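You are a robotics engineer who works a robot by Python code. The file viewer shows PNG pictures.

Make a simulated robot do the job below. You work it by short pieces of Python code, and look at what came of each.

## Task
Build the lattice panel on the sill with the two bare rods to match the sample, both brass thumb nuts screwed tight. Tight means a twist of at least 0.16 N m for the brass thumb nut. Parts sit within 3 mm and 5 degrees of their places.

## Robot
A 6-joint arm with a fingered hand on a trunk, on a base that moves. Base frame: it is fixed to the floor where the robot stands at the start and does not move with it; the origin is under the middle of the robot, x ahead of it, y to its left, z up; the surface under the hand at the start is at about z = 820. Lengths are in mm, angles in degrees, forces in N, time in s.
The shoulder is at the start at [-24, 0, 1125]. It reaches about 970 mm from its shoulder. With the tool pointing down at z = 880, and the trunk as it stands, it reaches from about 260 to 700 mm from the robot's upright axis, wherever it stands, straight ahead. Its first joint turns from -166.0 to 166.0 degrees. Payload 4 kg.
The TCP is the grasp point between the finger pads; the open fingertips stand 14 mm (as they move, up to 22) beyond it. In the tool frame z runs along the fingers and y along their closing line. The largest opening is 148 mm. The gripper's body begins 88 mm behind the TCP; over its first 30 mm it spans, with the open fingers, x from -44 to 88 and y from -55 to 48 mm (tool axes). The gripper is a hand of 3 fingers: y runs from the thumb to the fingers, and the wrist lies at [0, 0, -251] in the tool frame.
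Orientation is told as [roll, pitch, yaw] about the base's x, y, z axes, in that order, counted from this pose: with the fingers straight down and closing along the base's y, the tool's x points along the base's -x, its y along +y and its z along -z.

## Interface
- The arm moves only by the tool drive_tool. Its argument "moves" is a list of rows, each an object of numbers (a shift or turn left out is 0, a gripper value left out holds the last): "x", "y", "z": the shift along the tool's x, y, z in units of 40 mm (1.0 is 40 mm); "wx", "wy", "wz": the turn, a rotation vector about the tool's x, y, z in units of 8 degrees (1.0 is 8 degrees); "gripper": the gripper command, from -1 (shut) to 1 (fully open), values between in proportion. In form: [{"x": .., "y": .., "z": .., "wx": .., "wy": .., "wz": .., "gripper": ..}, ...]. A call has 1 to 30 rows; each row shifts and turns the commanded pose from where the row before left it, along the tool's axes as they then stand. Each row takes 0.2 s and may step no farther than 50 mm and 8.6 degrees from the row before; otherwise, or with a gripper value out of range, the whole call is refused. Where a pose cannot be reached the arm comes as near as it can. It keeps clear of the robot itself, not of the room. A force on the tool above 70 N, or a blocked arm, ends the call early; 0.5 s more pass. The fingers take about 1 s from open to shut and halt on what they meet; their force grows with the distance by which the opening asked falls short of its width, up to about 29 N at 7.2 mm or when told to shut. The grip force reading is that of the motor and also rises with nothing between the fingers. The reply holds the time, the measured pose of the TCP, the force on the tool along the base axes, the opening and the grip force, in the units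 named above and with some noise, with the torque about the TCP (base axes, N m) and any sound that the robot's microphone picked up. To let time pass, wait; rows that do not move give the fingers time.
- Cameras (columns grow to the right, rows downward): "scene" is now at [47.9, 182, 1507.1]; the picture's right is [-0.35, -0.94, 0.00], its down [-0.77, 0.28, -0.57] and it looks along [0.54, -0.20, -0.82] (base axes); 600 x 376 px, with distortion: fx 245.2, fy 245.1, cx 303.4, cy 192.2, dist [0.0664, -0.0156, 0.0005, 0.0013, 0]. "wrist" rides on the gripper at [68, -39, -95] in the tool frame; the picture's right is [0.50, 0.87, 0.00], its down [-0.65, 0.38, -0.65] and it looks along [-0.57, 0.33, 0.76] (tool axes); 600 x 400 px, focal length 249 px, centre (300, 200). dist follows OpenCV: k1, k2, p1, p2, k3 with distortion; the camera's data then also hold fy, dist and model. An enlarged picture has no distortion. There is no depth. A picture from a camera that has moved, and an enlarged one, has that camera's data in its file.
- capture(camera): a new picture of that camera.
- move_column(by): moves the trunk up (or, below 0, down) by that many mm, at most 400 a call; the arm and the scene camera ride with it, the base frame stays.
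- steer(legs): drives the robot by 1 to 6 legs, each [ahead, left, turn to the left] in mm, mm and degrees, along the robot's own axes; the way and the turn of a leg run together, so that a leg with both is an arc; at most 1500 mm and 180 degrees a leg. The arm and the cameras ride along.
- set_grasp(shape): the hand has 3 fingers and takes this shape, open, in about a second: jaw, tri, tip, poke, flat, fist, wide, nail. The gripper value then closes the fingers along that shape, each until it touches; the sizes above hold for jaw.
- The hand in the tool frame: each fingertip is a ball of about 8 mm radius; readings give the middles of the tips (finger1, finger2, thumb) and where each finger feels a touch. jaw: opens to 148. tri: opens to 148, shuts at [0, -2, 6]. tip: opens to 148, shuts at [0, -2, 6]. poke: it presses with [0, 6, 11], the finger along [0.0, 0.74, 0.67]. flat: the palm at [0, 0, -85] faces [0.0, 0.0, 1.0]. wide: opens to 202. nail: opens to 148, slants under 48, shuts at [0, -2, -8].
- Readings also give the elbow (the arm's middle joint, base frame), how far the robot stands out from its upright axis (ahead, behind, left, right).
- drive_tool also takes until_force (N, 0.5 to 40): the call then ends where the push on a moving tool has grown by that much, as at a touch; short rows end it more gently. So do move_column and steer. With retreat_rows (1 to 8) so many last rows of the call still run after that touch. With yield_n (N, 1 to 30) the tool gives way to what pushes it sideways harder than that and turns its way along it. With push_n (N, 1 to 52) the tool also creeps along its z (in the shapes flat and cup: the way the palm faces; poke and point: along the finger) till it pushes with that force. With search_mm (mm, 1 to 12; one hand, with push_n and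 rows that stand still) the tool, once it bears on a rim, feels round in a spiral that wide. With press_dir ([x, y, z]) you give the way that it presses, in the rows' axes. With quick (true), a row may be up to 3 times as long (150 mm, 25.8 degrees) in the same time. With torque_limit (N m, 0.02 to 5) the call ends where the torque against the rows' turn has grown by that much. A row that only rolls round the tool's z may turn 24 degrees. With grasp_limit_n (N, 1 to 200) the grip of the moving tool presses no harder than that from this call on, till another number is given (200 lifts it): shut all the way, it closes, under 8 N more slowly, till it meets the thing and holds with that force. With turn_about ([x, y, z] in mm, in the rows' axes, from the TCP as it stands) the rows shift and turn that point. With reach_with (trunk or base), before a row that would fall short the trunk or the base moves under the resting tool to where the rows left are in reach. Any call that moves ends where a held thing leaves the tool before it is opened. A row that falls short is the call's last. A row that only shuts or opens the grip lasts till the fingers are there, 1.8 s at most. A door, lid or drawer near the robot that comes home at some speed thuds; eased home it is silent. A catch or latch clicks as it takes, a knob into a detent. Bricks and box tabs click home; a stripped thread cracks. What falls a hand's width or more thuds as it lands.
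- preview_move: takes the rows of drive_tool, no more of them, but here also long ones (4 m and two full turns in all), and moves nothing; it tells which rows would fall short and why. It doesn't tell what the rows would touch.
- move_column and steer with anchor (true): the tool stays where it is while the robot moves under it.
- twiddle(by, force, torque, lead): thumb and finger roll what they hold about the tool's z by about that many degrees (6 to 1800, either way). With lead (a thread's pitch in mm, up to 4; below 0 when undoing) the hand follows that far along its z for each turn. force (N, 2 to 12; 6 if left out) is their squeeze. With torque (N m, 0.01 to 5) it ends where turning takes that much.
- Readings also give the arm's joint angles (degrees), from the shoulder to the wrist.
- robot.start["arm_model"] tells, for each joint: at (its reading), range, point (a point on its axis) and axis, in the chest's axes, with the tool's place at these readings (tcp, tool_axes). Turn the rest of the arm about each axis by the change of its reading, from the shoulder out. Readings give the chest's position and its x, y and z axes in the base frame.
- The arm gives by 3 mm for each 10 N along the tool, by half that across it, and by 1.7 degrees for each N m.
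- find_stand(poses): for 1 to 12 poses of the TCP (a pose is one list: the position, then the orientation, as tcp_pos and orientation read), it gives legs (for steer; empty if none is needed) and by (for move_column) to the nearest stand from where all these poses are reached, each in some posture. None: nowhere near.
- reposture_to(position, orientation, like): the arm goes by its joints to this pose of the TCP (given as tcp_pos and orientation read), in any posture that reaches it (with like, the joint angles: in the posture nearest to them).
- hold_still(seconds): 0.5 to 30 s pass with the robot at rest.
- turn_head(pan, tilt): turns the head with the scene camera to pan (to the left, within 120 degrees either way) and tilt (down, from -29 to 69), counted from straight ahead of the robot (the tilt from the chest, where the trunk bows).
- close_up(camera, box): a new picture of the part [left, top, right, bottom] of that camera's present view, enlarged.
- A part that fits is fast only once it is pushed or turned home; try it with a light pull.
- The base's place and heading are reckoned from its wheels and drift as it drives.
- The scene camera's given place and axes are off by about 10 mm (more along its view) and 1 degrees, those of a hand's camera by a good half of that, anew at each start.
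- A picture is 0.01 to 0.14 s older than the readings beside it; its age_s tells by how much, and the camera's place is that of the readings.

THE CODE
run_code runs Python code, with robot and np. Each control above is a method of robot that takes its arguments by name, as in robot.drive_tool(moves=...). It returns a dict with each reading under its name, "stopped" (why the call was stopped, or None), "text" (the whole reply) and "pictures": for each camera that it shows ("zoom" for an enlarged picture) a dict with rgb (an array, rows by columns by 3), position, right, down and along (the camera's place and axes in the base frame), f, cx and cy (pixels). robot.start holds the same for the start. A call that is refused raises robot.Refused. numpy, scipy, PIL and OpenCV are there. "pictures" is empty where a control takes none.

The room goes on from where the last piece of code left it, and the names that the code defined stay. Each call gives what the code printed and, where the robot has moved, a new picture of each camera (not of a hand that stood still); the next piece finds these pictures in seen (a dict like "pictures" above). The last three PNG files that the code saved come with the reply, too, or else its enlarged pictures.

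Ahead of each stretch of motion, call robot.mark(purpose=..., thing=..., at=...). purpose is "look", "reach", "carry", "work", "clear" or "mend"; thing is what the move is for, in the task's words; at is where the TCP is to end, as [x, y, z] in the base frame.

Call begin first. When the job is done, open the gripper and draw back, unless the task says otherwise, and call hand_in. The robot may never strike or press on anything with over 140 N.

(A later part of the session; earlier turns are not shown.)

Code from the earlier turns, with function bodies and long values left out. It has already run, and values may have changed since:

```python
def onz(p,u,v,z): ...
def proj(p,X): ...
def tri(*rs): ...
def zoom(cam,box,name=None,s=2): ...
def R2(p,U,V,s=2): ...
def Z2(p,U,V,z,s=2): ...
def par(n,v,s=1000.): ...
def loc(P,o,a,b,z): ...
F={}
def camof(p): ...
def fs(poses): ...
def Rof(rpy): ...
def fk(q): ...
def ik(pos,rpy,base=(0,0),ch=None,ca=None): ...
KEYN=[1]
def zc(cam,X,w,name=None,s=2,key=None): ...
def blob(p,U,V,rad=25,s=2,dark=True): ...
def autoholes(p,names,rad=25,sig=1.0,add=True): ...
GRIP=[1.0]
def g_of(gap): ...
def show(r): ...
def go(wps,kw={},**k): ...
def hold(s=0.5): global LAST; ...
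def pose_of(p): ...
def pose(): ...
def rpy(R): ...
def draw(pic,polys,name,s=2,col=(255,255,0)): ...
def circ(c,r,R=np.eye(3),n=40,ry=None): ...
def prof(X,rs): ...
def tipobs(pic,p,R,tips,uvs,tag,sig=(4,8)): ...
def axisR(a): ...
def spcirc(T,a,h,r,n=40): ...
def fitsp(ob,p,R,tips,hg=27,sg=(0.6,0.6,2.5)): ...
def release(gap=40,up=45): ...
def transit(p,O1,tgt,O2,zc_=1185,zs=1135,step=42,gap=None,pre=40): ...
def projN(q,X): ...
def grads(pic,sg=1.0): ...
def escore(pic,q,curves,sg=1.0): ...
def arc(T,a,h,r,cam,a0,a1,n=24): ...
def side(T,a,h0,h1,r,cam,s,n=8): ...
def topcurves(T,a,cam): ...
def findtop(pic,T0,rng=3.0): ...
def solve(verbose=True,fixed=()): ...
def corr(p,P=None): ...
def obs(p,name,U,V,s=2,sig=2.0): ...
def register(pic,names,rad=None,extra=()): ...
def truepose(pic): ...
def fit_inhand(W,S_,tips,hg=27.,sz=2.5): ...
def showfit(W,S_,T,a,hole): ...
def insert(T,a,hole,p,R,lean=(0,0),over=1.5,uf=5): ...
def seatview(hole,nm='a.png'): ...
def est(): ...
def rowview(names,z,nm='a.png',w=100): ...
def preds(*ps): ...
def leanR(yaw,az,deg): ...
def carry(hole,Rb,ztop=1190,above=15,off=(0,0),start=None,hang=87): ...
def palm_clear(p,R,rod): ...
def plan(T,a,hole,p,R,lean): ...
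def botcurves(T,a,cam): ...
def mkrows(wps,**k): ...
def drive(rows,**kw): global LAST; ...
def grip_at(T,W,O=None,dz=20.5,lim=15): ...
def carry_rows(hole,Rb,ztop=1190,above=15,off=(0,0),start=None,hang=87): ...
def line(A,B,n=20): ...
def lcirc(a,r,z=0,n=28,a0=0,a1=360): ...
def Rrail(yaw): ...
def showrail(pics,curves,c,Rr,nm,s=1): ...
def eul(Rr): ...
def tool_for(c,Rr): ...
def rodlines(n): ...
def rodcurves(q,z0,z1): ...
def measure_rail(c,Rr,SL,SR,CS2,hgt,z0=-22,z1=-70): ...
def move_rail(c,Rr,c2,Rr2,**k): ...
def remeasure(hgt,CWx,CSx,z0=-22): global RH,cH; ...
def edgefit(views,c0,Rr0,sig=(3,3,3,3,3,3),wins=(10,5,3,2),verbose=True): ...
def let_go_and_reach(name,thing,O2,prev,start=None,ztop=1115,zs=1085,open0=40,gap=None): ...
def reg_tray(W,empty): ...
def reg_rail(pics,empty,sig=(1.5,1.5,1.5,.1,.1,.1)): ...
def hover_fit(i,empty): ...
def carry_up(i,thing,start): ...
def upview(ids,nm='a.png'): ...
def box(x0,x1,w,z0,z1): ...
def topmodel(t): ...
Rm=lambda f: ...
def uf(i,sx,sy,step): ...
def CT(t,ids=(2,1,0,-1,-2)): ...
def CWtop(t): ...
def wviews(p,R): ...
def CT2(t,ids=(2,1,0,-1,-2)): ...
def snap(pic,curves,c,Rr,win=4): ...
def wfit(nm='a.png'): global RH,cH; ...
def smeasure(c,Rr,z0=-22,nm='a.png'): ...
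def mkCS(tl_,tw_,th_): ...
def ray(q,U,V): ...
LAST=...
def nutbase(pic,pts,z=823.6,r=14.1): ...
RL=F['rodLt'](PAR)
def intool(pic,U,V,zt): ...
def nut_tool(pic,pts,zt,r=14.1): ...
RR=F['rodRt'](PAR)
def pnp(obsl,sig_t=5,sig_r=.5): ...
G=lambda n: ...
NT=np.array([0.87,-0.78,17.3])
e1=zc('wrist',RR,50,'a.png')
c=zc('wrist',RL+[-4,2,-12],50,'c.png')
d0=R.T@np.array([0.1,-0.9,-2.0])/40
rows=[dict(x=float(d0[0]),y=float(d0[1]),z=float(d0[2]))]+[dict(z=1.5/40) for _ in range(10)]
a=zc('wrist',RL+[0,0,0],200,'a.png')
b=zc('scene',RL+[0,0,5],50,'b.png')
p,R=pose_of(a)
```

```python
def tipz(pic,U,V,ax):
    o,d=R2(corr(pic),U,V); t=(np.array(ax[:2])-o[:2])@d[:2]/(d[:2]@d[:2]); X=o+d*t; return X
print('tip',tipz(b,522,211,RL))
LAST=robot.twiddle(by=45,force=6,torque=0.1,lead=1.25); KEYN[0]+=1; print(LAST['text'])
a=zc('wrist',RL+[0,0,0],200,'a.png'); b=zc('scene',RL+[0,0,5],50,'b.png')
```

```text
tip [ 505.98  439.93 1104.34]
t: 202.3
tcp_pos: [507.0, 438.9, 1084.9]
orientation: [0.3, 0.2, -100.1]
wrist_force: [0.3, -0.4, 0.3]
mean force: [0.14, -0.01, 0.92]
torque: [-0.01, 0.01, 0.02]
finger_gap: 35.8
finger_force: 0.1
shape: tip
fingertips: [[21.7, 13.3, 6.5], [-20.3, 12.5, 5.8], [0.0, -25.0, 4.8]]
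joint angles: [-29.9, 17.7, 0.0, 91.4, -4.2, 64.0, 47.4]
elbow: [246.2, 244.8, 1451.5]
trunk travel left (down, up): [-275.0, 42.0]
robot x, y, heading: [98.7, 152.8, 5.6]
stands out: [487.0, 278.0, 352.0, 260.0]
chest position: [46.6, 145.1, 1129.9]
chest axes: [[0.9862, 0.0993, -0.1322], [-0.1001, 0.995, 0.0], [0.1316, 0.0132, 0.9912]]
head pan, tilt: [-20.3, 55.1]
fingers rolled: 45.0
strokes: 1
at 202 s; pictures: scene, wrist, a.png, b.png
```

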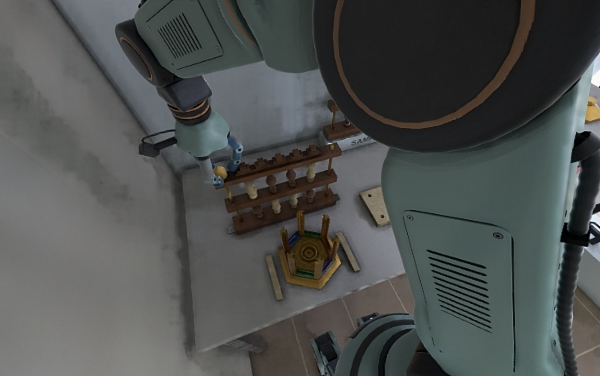

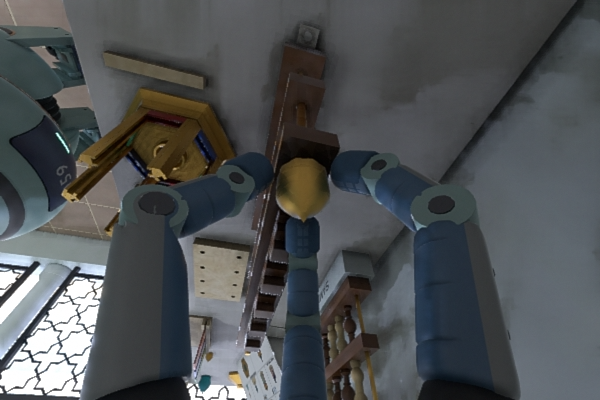

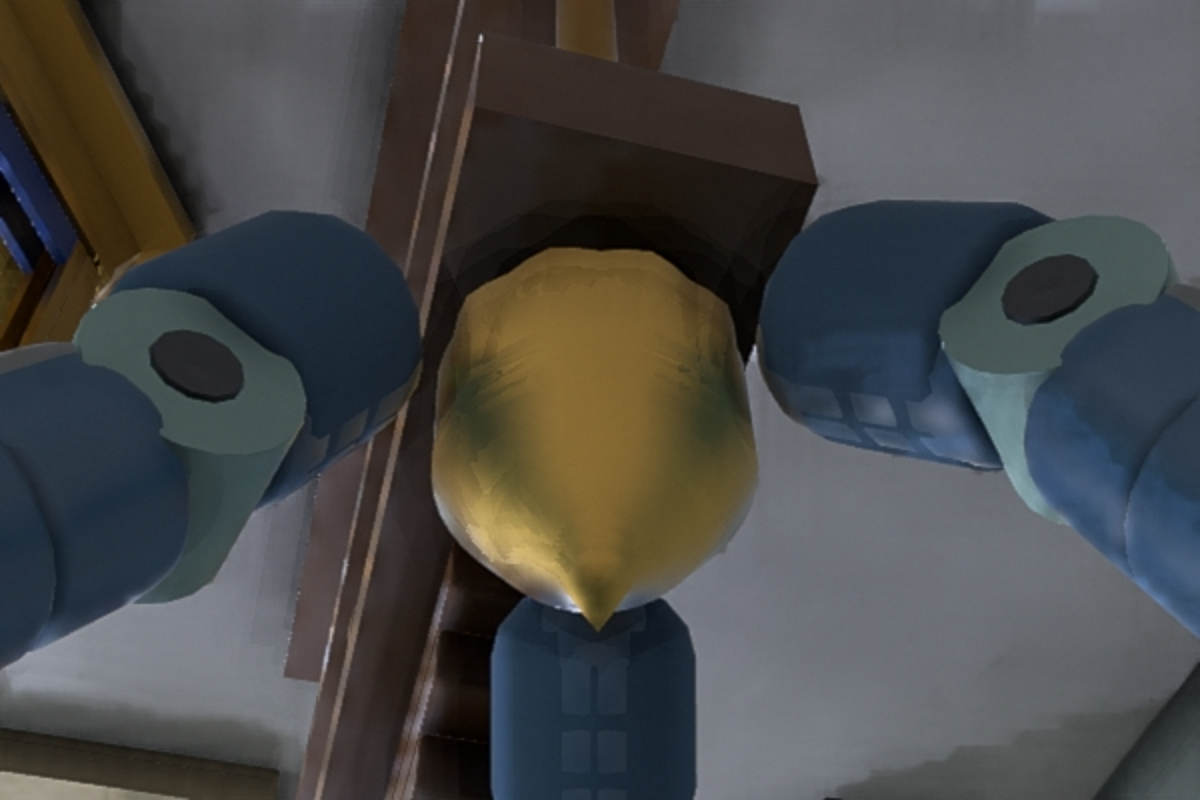

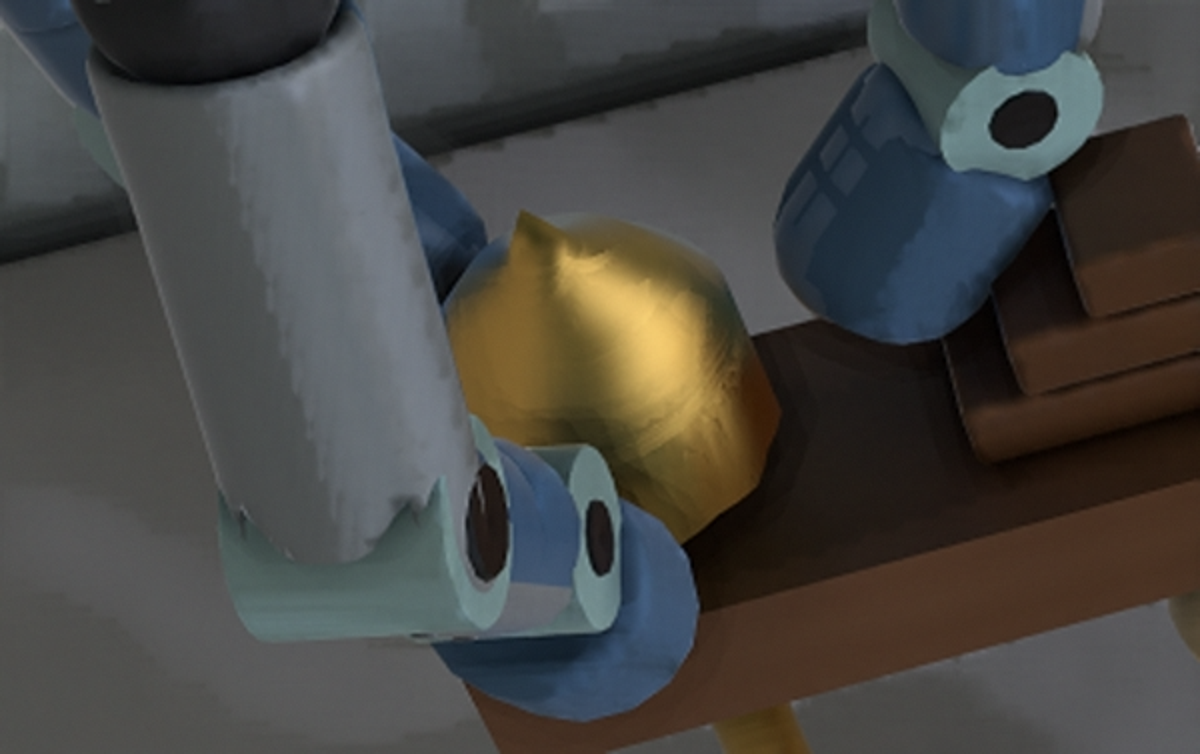

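```python
GRIP[0]=g_of(35.8)
p,R=pose_of(a); print(p,rpy(R))
def onplane(pic,U,V,th,off,tool=True):
    o,d=R2(corr(pic),U,V); o=R.T@(o-p); d=R.T@d
    u=np.array([np.cos(np.radians(th)),np.sin(np.radians(th)),0]); n=np.array([-u[1],u[0],0])
    t=(off-o@n)/(d@n); X=o+d*t; return np.array([X@u,X[2]])
for w in (8,9,10):
    print(w,'f1',onplane(a,1050,289,30,-w),'thumb',onplane(a,196,366,-90,w),'f2 scene',onplane(b,1023,119,150,w),onplane(b,1023,119,150,-w))
full=zoom('wrist',[0,0,600,400]); full['cam']='w'; full['key']=a['key']
print('prox joints',onplane(full,442*2,205*2,30,-10),onplane(full,158*2,203*2,-90,10))
# crest corners in the scene picture, on the near face (7 mm in front of the middle)
ur=np.array([np.cos(np.radians(-84.7)),np.sin(np.radians(-84.7)),0]); nr=np.array([ur[1],-ur[0],0])
def crest(U,V,off):
    o,d=R2(corr(b),U,V); t=(off-(o-RL)@nr)/(d@nr); X=o+d*t-RL; return np.array([X@ur,X[2]+12.5])
for off in (6,7): print(off,[crest(U,V,off).round(1).tolist() for U,V in ((985,462),(970,415),(1028,395),(1015,345),(1092,318),(1075,265))])
print('far',[crest(U,V,-7).round(1).tolist() for U,V in ((935,297),(980,230),(1044,152))])
def caps(th,r0,al,rad):
    u=np.array([np.cos(np.radians(th)),np.sin(np.radians(th)),0]); out=[]
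    for s in (0,8,16):
        c=p+R@(u*(r0+s*np.sin(np.radians(al)))+[0,0,6-s*np.cos(np.radians(al))]); v=c-corr(b)['position']; v/=np.linalg.norm(v)
        e1=np.cross(v,[0,0,1]); e1/=np.linalg.norm(e1); out.append(circ(c,rad,np.c_[e1,np.cross(v,e1),v]))
    return out
draw(b,caps(150,23.9,45,8)+caps(-90,25,45,8),'b.png');
```

```text
[ 505.99  437.8  1085.15] [   0.23    0.26 -100.04]
8 f1 [ 41.26 -11.81] thumb [ 36.13 -16.85] f2 scene [ 40.8  -12.35] [44.18  4.89]
9 f1 [ 41.27 -13.15] thumb [ 36.23 -18.12] f2 scene [ 40.59 -13.43] [44.39  5.97]
10 f1 [ 41.28 -14.49] thumb [ 36.34 -19.4 ] f2 scene [ 40.38 -14.51] [44.6   7.04]
prox joints [ 53.01 -45.21] [ 55.44 -45.1 ]
6 [[30.6, -1.1], [30.8, 6.0], [36.5, 6.6], [36.9, 13.8], [44.4, 14.7], [44.5, 22.4]]
7 [[30.7, 0.1], [30.9, 7.1], [36.5, 7.7], [37.0, 15.0], [44.4, 15.9], [44.5, 23.5]]
far [[30.5, 8.7], [36.6, 16.1], [44.5, 24.2]]
at 202 s; pictures: b.png
```

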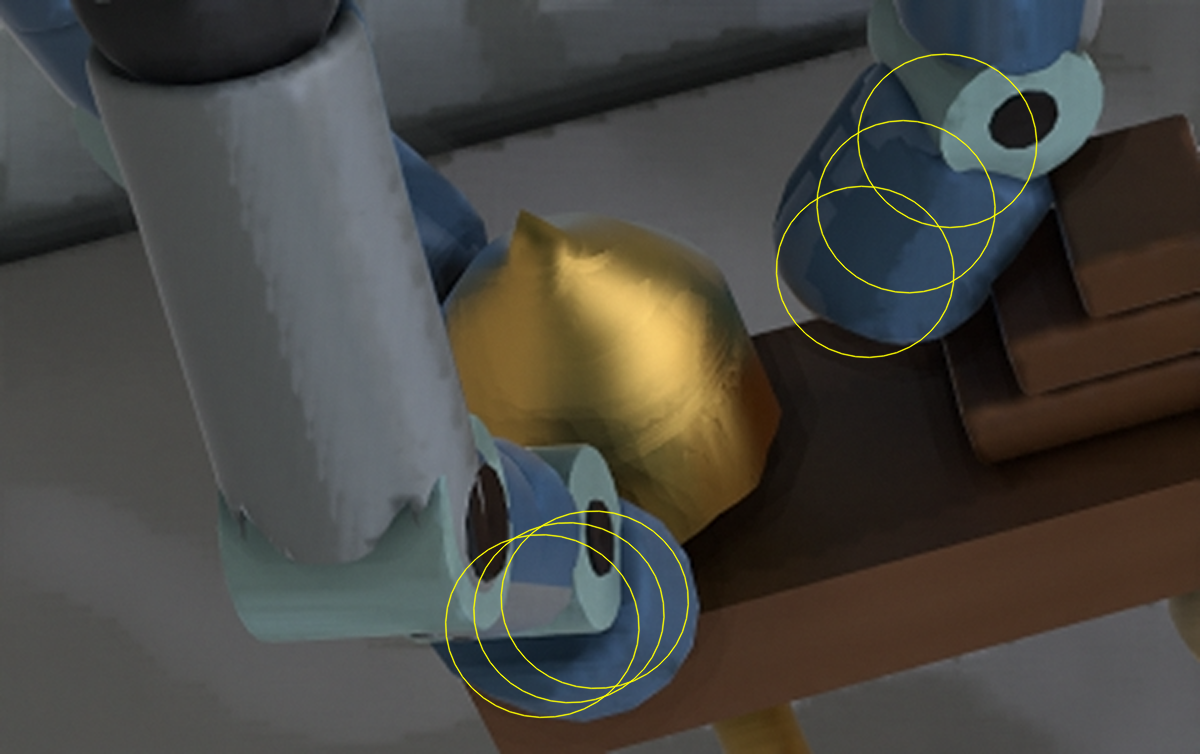

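```python
nt,sides=nut_tool(a,[(468,293),(548,248),(651,251),(725,300)],15.8); print(nt,sides,intool(a,599,631,15.8-34.5))
def turnrows(deg,maxstep=23.5,ease=True):
    n=int(np.ceil(abs(deg)/maxstep+(1 if ease else 0))); w=np.ones(n)
    if ease and n>2: w[0]=w[-1]=.5
    return [dict(wz=float(deg*x/w.sum()/8)) for x in w]
def backswing(deg,up,down,xy=(0,0),open_first=True):
    rows=turnrows(-deg); n=len(rows)
    for i in (0,1): rows[i]['z']=-up/2/40
    for i in (n-2,n-1): rows[i]['z']=down/2/40
    rows[0]['x']=float(xy[0]/40); rows[0]['y']=float(xy[1]/40)
    return ([{'gripper':g_of(35)}] if open_first else [])+rows
xy=(nt[:2]+intool(a,599,631,15.8-34.5)[:2])/2; print('shift',xy)
rows=backswing(195,5.5,2.3,xy,open_first=False)
try:
    drive(rows+[{'gripper':-1}],grasp_limit_n=9)
    print(LAST['fingertips'],LAST['joint angles'])
    a=zc('wrist',RL+[0,0,0],200,'a.png'); b=zc('scene',RL+[0,0,5],50,'b.png')
except robot.Refused as e: print('refused',e)
```

```text
[ 0.86 -0.38 15.8 ] [8.8  9.24 8.7 ] [  0.82  -0.1  -18.7 ]
shift [ 0.84 -0.24]
refused row 1 steps farther than a row can; nothing moved
at 202 s; pictures: scene, wrist
```

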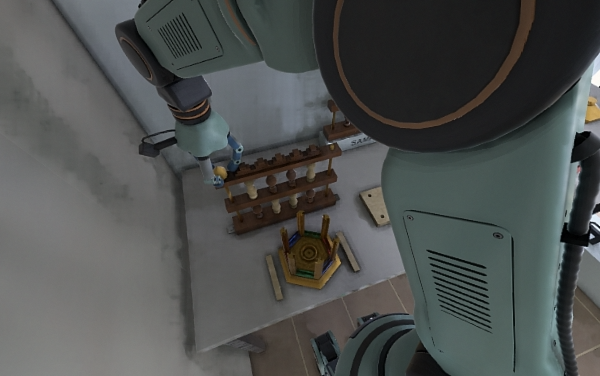

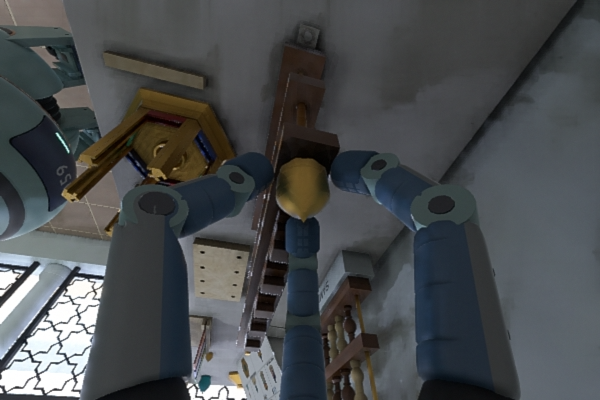

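```python
def backswing(deg,up,down,xy=(0,0),open_first=True):
    rows=[dict(x=float(xy[0]/40),y=float(xy[1]/40),z=-up/40,wz=-1.0)]+turnrows(-(deg-16),ease=False)+[dict(z=down/40,wz=-1.0)]
    return ([{'gripper':g_of(35)}] if open_first else [])+rows
rows=backswing(195,5.5,2.3,xy,open_first=False)
drive(rows+[{'gripper':-1}],grasp_limit_n=9)
print(LAST['fingertips'],LAST['joint angles'])
a=zc('wrist',RL+[0,0,0],200,'a.png'); b=zc('scene',RL+[0,0,5],50,'b.png')
```

```text
t 205.7 | tcp_pos [506.6, 439.2, 1085.9] | orientation [0.1, 0.0, 95.0] | wrist_force [-0.9, -0.7, 0.5] | torque [0.02, 0.02, 0.04] | finger_gap 25.4 | finger_force 6.6 | stopped None
     {'touch': [[10.3, 5.9, 6.4], [-13.3, 6.9, 4.5], [0.4, -14.0, 5.7]], "joints allow a turn about the tool's z of": [320.0, -20.0]}
[[17.0, 9.4, 6.0], [-16.9, 9.8, 5.6], [0.5, -19.9, 5.1]] [-30.0, 17.9, 0.0, 90.6, -4.1, 65.0, -147.7]
at 206 s; pictures: scene, wrist, a.png, b.png
```

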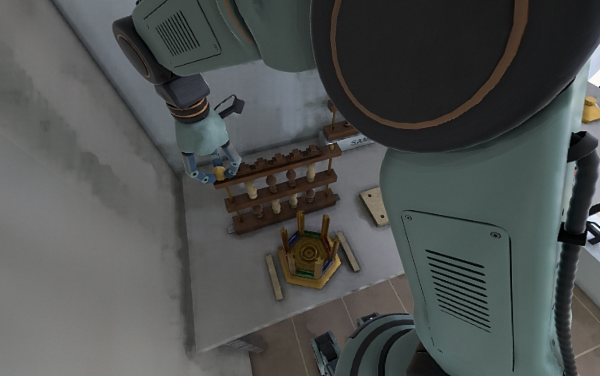

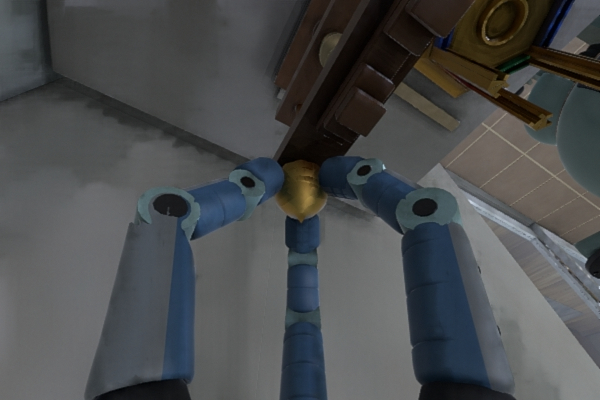

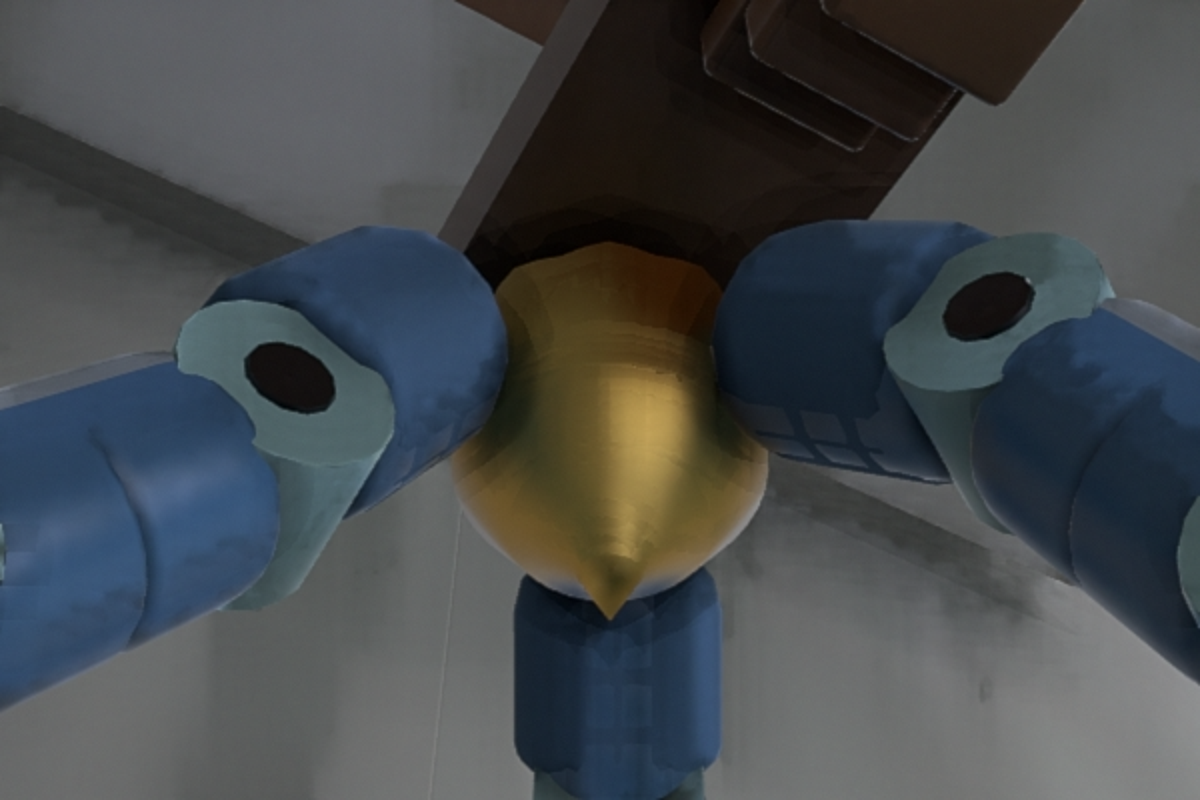

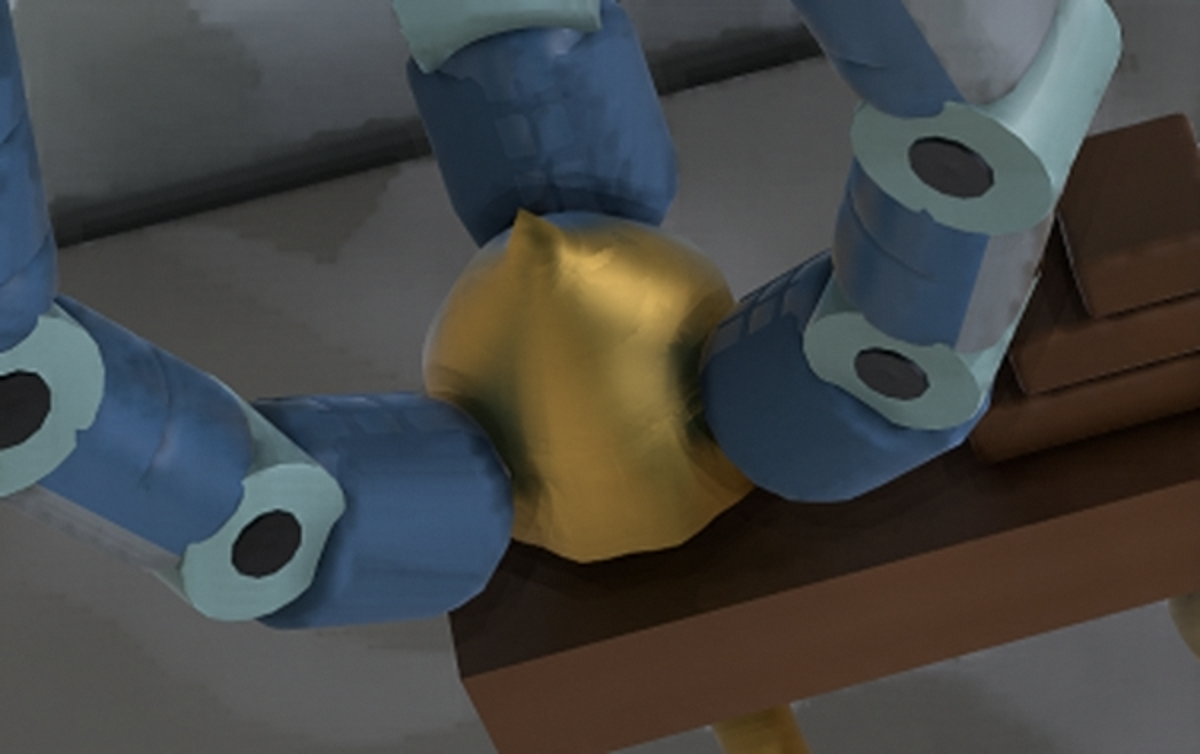

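```python
print('nut tip in tool for z=-17,-18,-19',[intool(a,610,620,z).round(1) for z in (-16,-17,-18,-19)], pose_of(a)[0])
drive(turnrows(300),push_n=3,torque_limit=0.1)
print(LAST['text'])
a=zc('wrist',RL+[0,0,0],200,'a.png'); b=zc('scene',RL+[0,0,5],50,'b.png')
```

```text
nut tip in tool for z=-17,-18,-19 [array([ -2.6,   0.5, -16. ]), array([ -1.7,  -0. , -17. ]), array([ -0.8,  -0.6, -18. ]), array([  0.1,  -1.1, -19. ])] [ 505.46  437.66 1088.04]
t 208.9 | tcp_pos [507.2, 439.2, 1085.9] | orientation [-0.4, 0.1, 154.7] | wrist_force [0.3, 0.3, 1.8] | torque [0.03, -0.03, 0.02] | finger_gap 25.4 | finger_force 9.5 | stopped None
     {'touch': [[9.6, 6.6, 4.6], [-13.3, 7.2, 6.1], [-0.3, -13.8, 6.4]], "joints allow a turn about the tool's z of": [20.0, -320.0]}
t: 208.9
tcp_pos: [507.2, 439.2, 1085.9]
orientation: [-0.4, 0.1, 154.7]
wrist_force: [0.3, 0.3, 1.8]
torque: [0.03, -0.03, 0.02]
finger_gap: 25.4
finger_force: 9.5
shape: tip
fingertips: [[14.6, 9.0, 5.1], [-17.1, 9.9, 5.2], [-0.1, -19.3, 6.0]]
touch: [[9.6, 6.6, 4.6], [-13.3, 7.2, 6.1], [-0.3, -13.8, 6.4]]
joint angles: [-30.0, 17.9, 0.0, 91.0, -4.1, 64.2, 152.5]
elbow: [246.2, 244.8, 1451.5]
joints allow a turn about the tool's z of: [20.0, -320.0]
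trunk travel left (down, up): [-275.0, 42.0]
robot x, y, heading: [98.7, 152.7, 5.6]
stands out: [542.0, 278.0, 352.0, 260.0]
chest position: [46.5, 145.0, 1129.9]
chest axes: [[0.9863, 0.0992, -0.1321], [-0.1001, 0.995, 0.0001], [0.1315, 0.0131, 0.9912]]
head pan, tilt: [-20.3, 55.1]
at 209 s; pictures: scene, wrist, a.png, b.png
```

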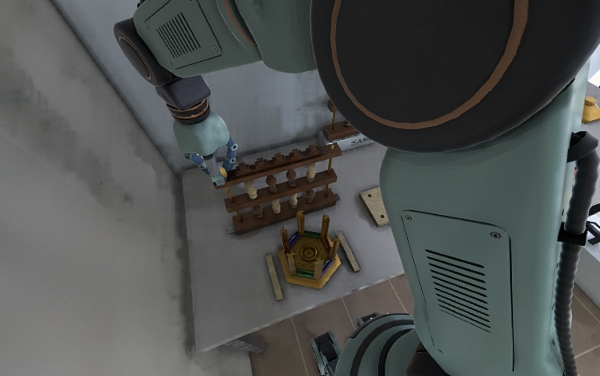

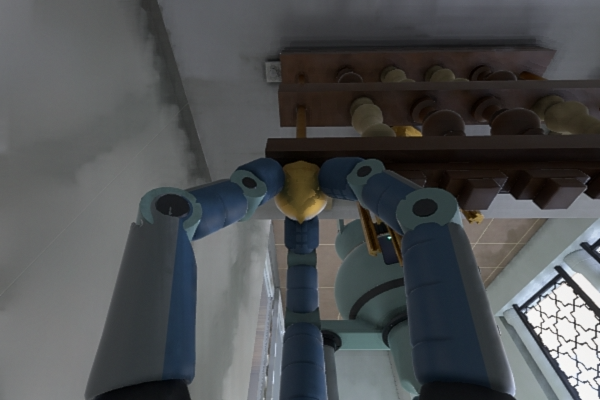

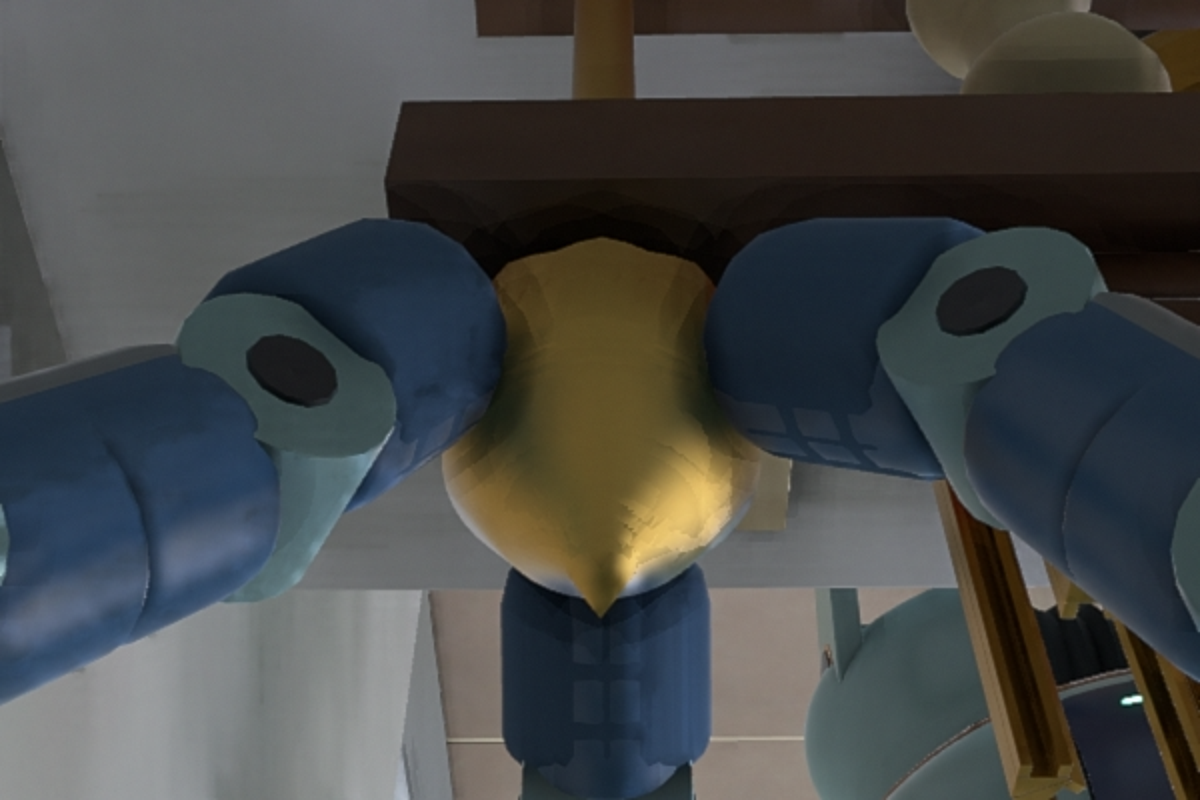

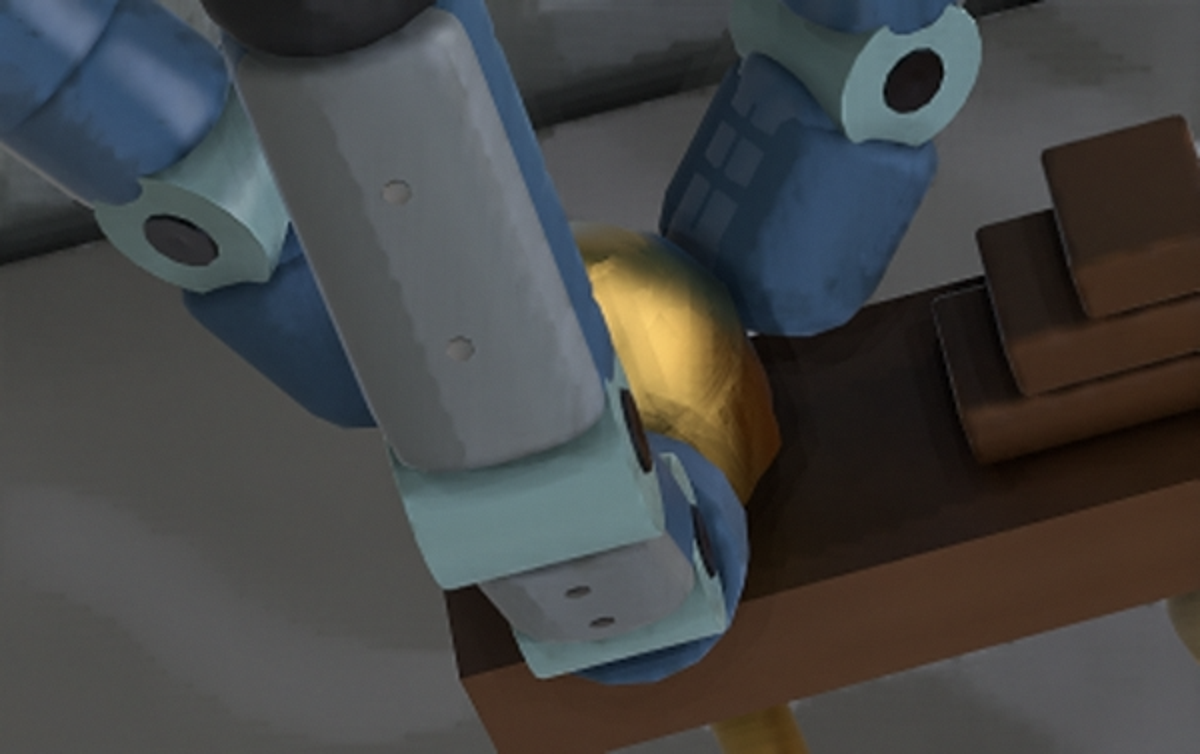

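```python
drive(backswing(300,6,5)+[{'gripper':-1}],grasp_limit_n=9)
a=zc('wrist',RL+[0,0,0],200,'a.png'); b=zc('scene',RL+[0,0,5],50,'b.png'); print(pose_of(a)[0])
```

```text
t 214.2 | tcp_pos [506.9, 438.0, 1084.2] | orientation [0.0, -0.1, 95.0] | wrist_force [0.1, -1.0, -0.1] | torque [-0.03, 0.0, 0.04] | finger_gap 25.4 | finger_force 8.7 | stopped None
     {'touch': [[12.1, 6.4, 7.1], [-11.5, 7.6, 5.1], [0.1, -13.6, 5.4]], "joints allow a turn about the tool's z of": [320.0, -20.0]}
[ 506.13  438.93 1086.87]
at 214 s; pictures: scene, wrist, a.png, b.png
```

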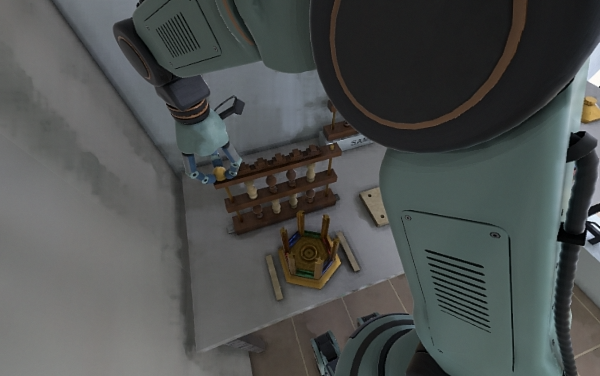

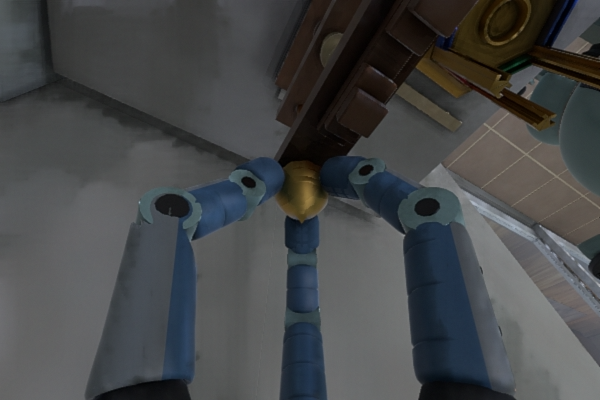

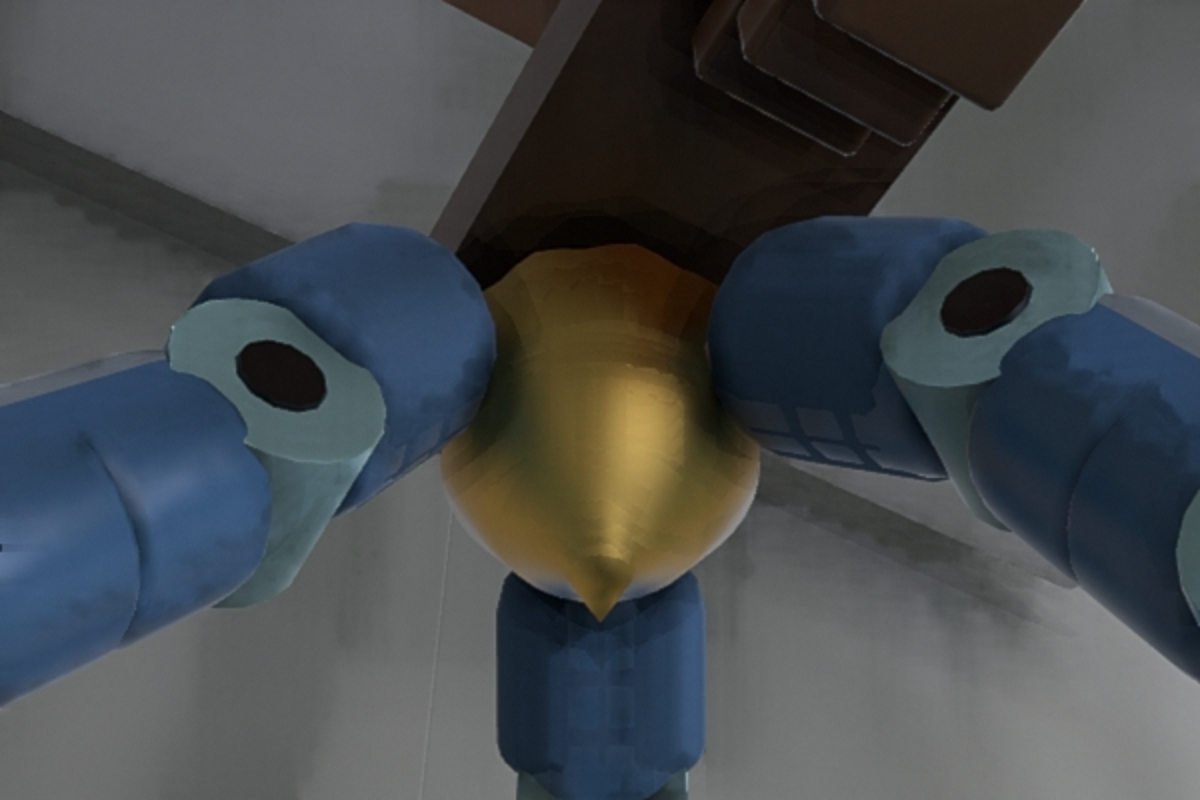

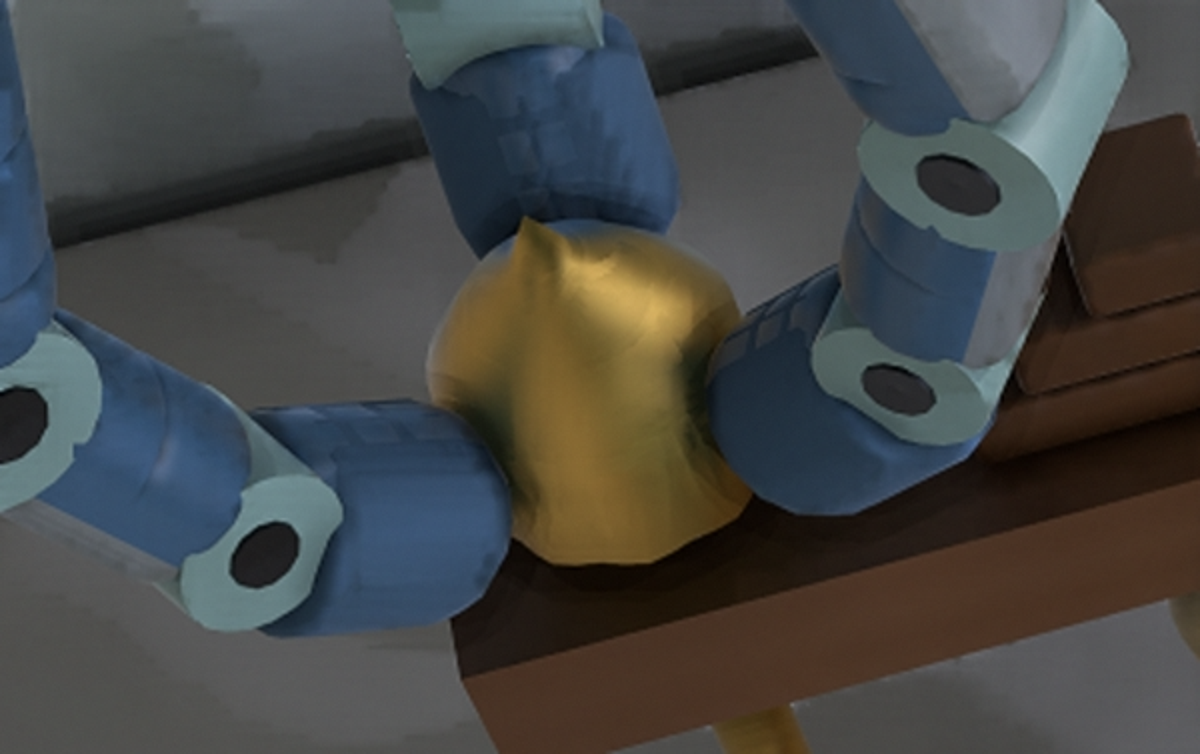

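```python
ZR=1063.5
def CP(r,s,z,ax=RL,sg=1): return np.array([ax[0],ax[1],ZR])+sg*ur*r+nr*s+[0,0,z]
Tn=tipz(b,525,217,RL); print('tip',Tn)
for z in (1067.5,1068.5,1069.5): print(z,np.linalg.norm(np.array([Z2(corr(b),U,V,z) for U,V in ((550,563),(652,564),(737,519))])[:,:2]-RL[:2],axis=1))
for n_,X in dict(s1=CP(30.5,7,8),s2=CP(30.5,-7,8),t2=CP(44.5,-7,23.7),t1=CP(44.5,7,23.7)).items(): print(n_,proj(corr(a),X)*2)
```

```text
tip [ 505.94  440.07 1103.48]
1067.5 [12.78 11.91 12.09]
1068.5 [13.26 12.76 12.85]
1069.5 [13.78 13.61 13.61]
s1 [844.89 153.98]
s2 [706.24  79.98]
t2 [825.73  18.19]
t1 [984.97 108.29]
at 214 s; pictures: none, as the robot has not moved
```

```python
def stroke(down=4.0,deg=300,tl=0.1):
    drive(turnrows(deg),push_n=3,torque_limit=tl)
    if LAST['stopped']: return False
    drive(backswing(deg,6,down)+[{'gripper':-1}],grasp_limit_n=9)
    return not LAST['stopped']
for i in range(3):
    if not stroke(down=3.5 if i==0 else 4.2): break
a=zc('wrist',RL+[0,0,0],200,'a.png'); b=zc('scene',RL+[0,0,5],50,'b.png'); print(pose_of(a)[0])
```

```text
t 217.5 | tcp_pos [506.1, 440.1, 1083.8] | orientation [-0.3, 0.1, 154.4] | wrist_force [-0.5, 0.9, 2.3] | torque [0.04, -0.03, 0.01] | finger_gap 25.5 | finger_force 8.9 | stopped None
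     {'touch': [[11.5, 5.9, 6.9], [-11.5, 5.7, 4.9], [-0.5, -13.6, 5.4]], "joints allow a turn about the tool's z of": [20.0, -320.0]}
t 222.7 | tcp_pos [506.2, 439.8, 1085.6] | orientation [0.1, -0.3, 94.7] | wrist_force [-0.1, 0.2, 0.6] | torque [0.02, 0.0, -0.02] | finger_gap 23.4 | finger_force 6.4 | stopped None
     {'touch': [[11.2, 7.4, 5.5], [-12.3, 7.0, 7.3], [-0.2, -14.5, 6.2]], "joints allow a turn about the tool's z of": [320.0, -20.0]}
t 226.1 | tcp_pos [506.5, 438.6, 1084.1] | orientation [0.1, -0.3, 154.7] | wrist_force [-0.4, 0.7, 2.5] | torque [0.03, 0.04, 0.08] | finger_gap 24.1 | finger_force 9.6 | stopped None
     {'touch': [[11.0, 6.8, 4.5], [-11.7, 6.5, 7.4], [0.3, -13.7, 5.0]], "joints allow a turn about the tool's z of": [20.0, -320.0]}
t 231.5 | tcp_pos [504.8, 440.1, 1084.4] | orientation [-0.2, 0.0, 94.8] | wrist_force [1.3, -0.3, 0.1] | torque [0.0, -0.04, -0.03] | finger_gap 23.3 | finger_force 8.7 | stopped None
     {'touch': [[11.6, 7.1, 5.9], [-11.8, 7.2, 6.1], [0.0, -14.6, 7.0]], "joints allow a turn about the tool's z of": [320.0, -20.0]}
t 234.8 | tcp_pos [506.4, 439.2, 1081.4] | orientation [-0.3, 0.1, 154.3] | wrist_force [1.3, -1.0, 1.9] | torque [0.05, -0.01, 0.06] | finger_gap 24.1 | finger_force 9.0 | stopped None
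     {'touch': [[11.1, 8.2, 5.5], [-11.1, 6.6, 5.0], [-0.1, -14.1, 5.6]], "joints allow a turn about the tool's z of": [20.0, -320.0]}
t 240.2 | tcp_pos [506.1, 439.3, 1081.4] | orientation [0.2, 0.1, 94.9] | wrist_force [0.4, 0.1, -0.5] | torque [-0.05, 0.0, 0.0] | finger_gap 25.1 | finger_force 6.4 | stopped None
     {'touch': [[12.0, 5.9, 6.1], [-12.9, 7.0, 5.3], [-0.2, -14.2, 5.2]], "joints allow a turn about the tool's z of": [320.0, -20.0]}
[ 505.24  439.47 1082.93]
at 240 s; pictures: scene, wrist, a.png, b.png
```

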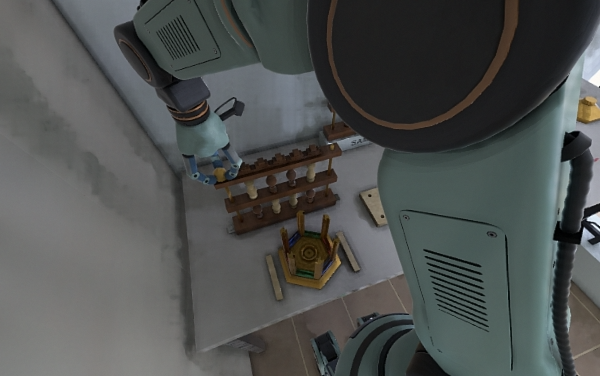

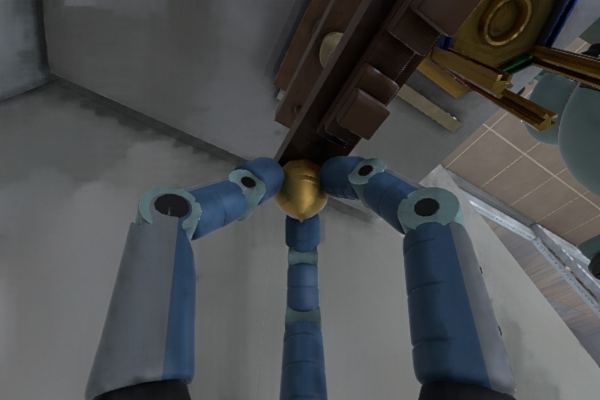

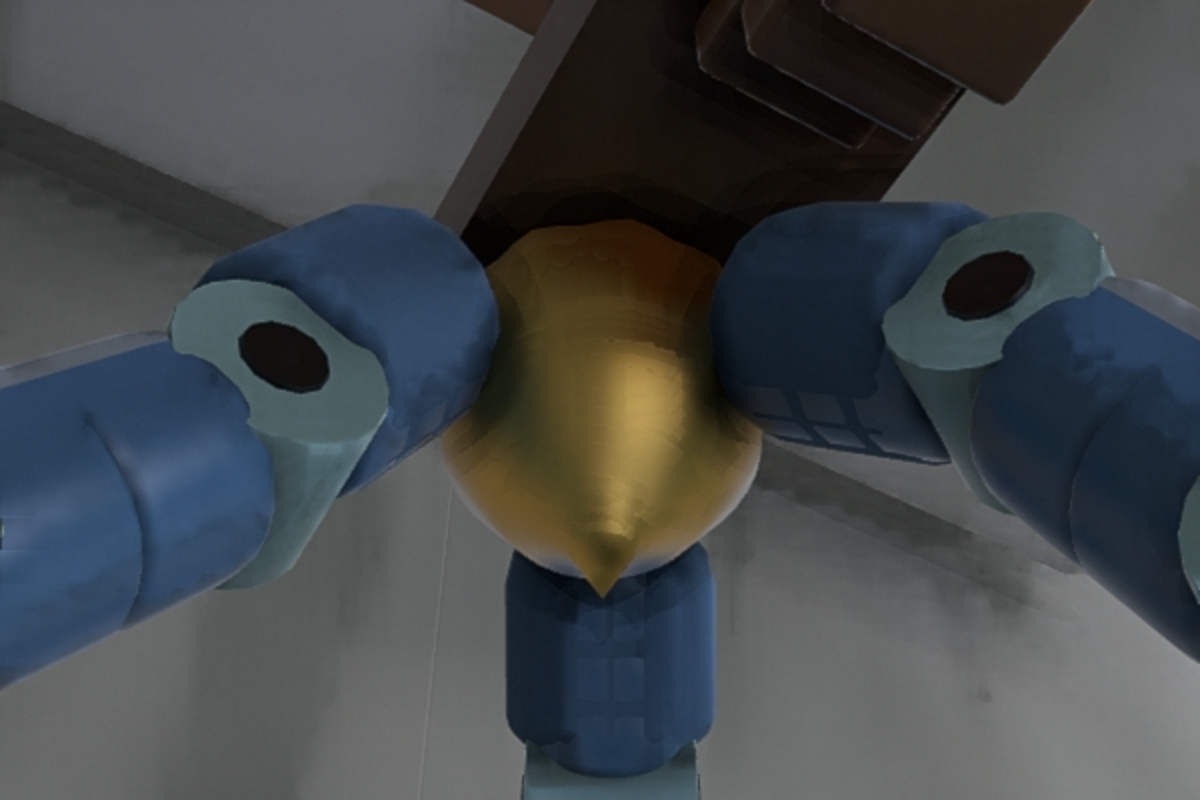

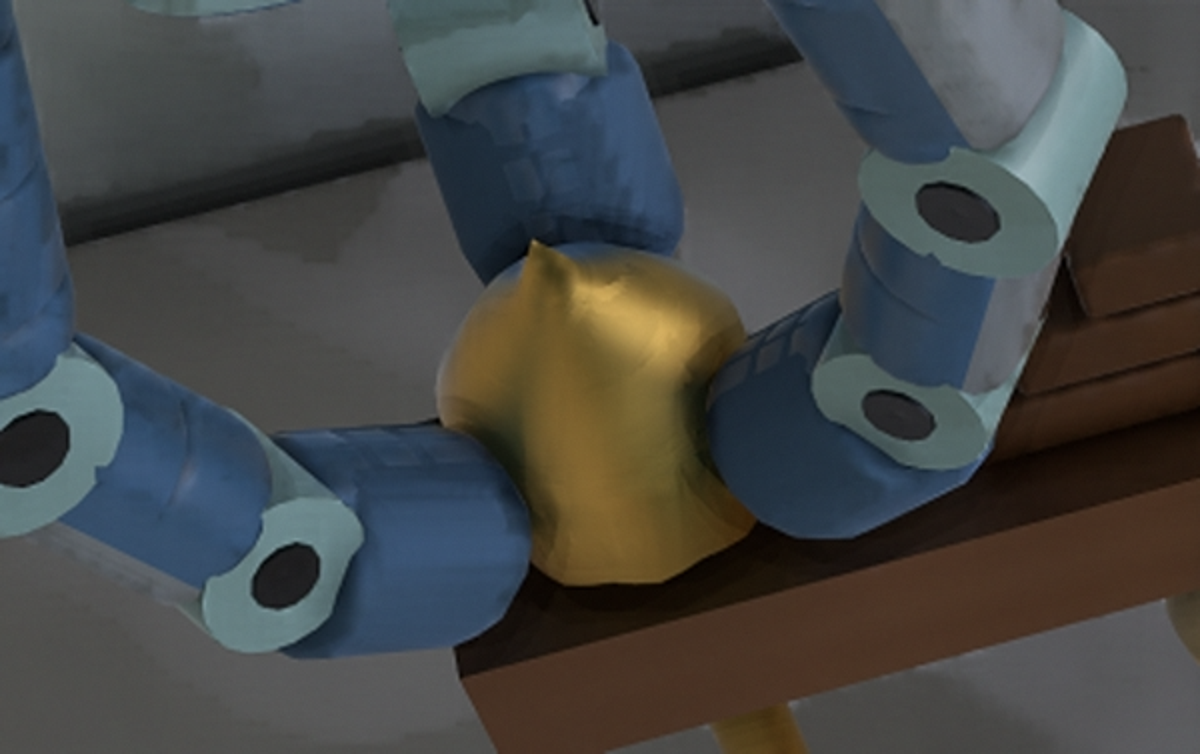

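```python
print(tipz(b,535,240,RL))
drive(turnrows(300),push_n=3,torque_limit=0.1)
if not LAST['stopped']:
    drive(backswing(300,7,3.2)+[{'gripper':-1}],grasp_limit_n=9)
a=zc('wrist',RL+[0,0,0],200,'a.png'); b=zc('scene',RL+[0,0,5],50,'b.png'); print(pose_of(a)[0])
```

```text
[ 505.97  439.93 1100.37]
t 243.1 | tcp_pos [508.6, 440.8, 1080.0] | orientation [0.0, 0.2, -134.5] | wrist_force [5.3, 4.4, 1.2] | torque [-0.03, -0.04, 0.12] | finger_gap 24.2 | finger_force 8.6 | stopped stopped in row 12: the torque grew by the amount asked; the commanded pose is now the measured one
     {'touch': [[9.7, 5.8, 4.6], [-11.9, 8.7, 5.0], [-1.4, -13.0, 6.0]], "joints allow a turn about the tool's z of": [90.0, -250.0], 'stopped in row 12': 'the torque grew by the amount asked; the commanded pose is now the measured one'}
[ 508.48  441.68 1080.53]
at 243 s; pictures: scene, wrist, a.png, b.png
```

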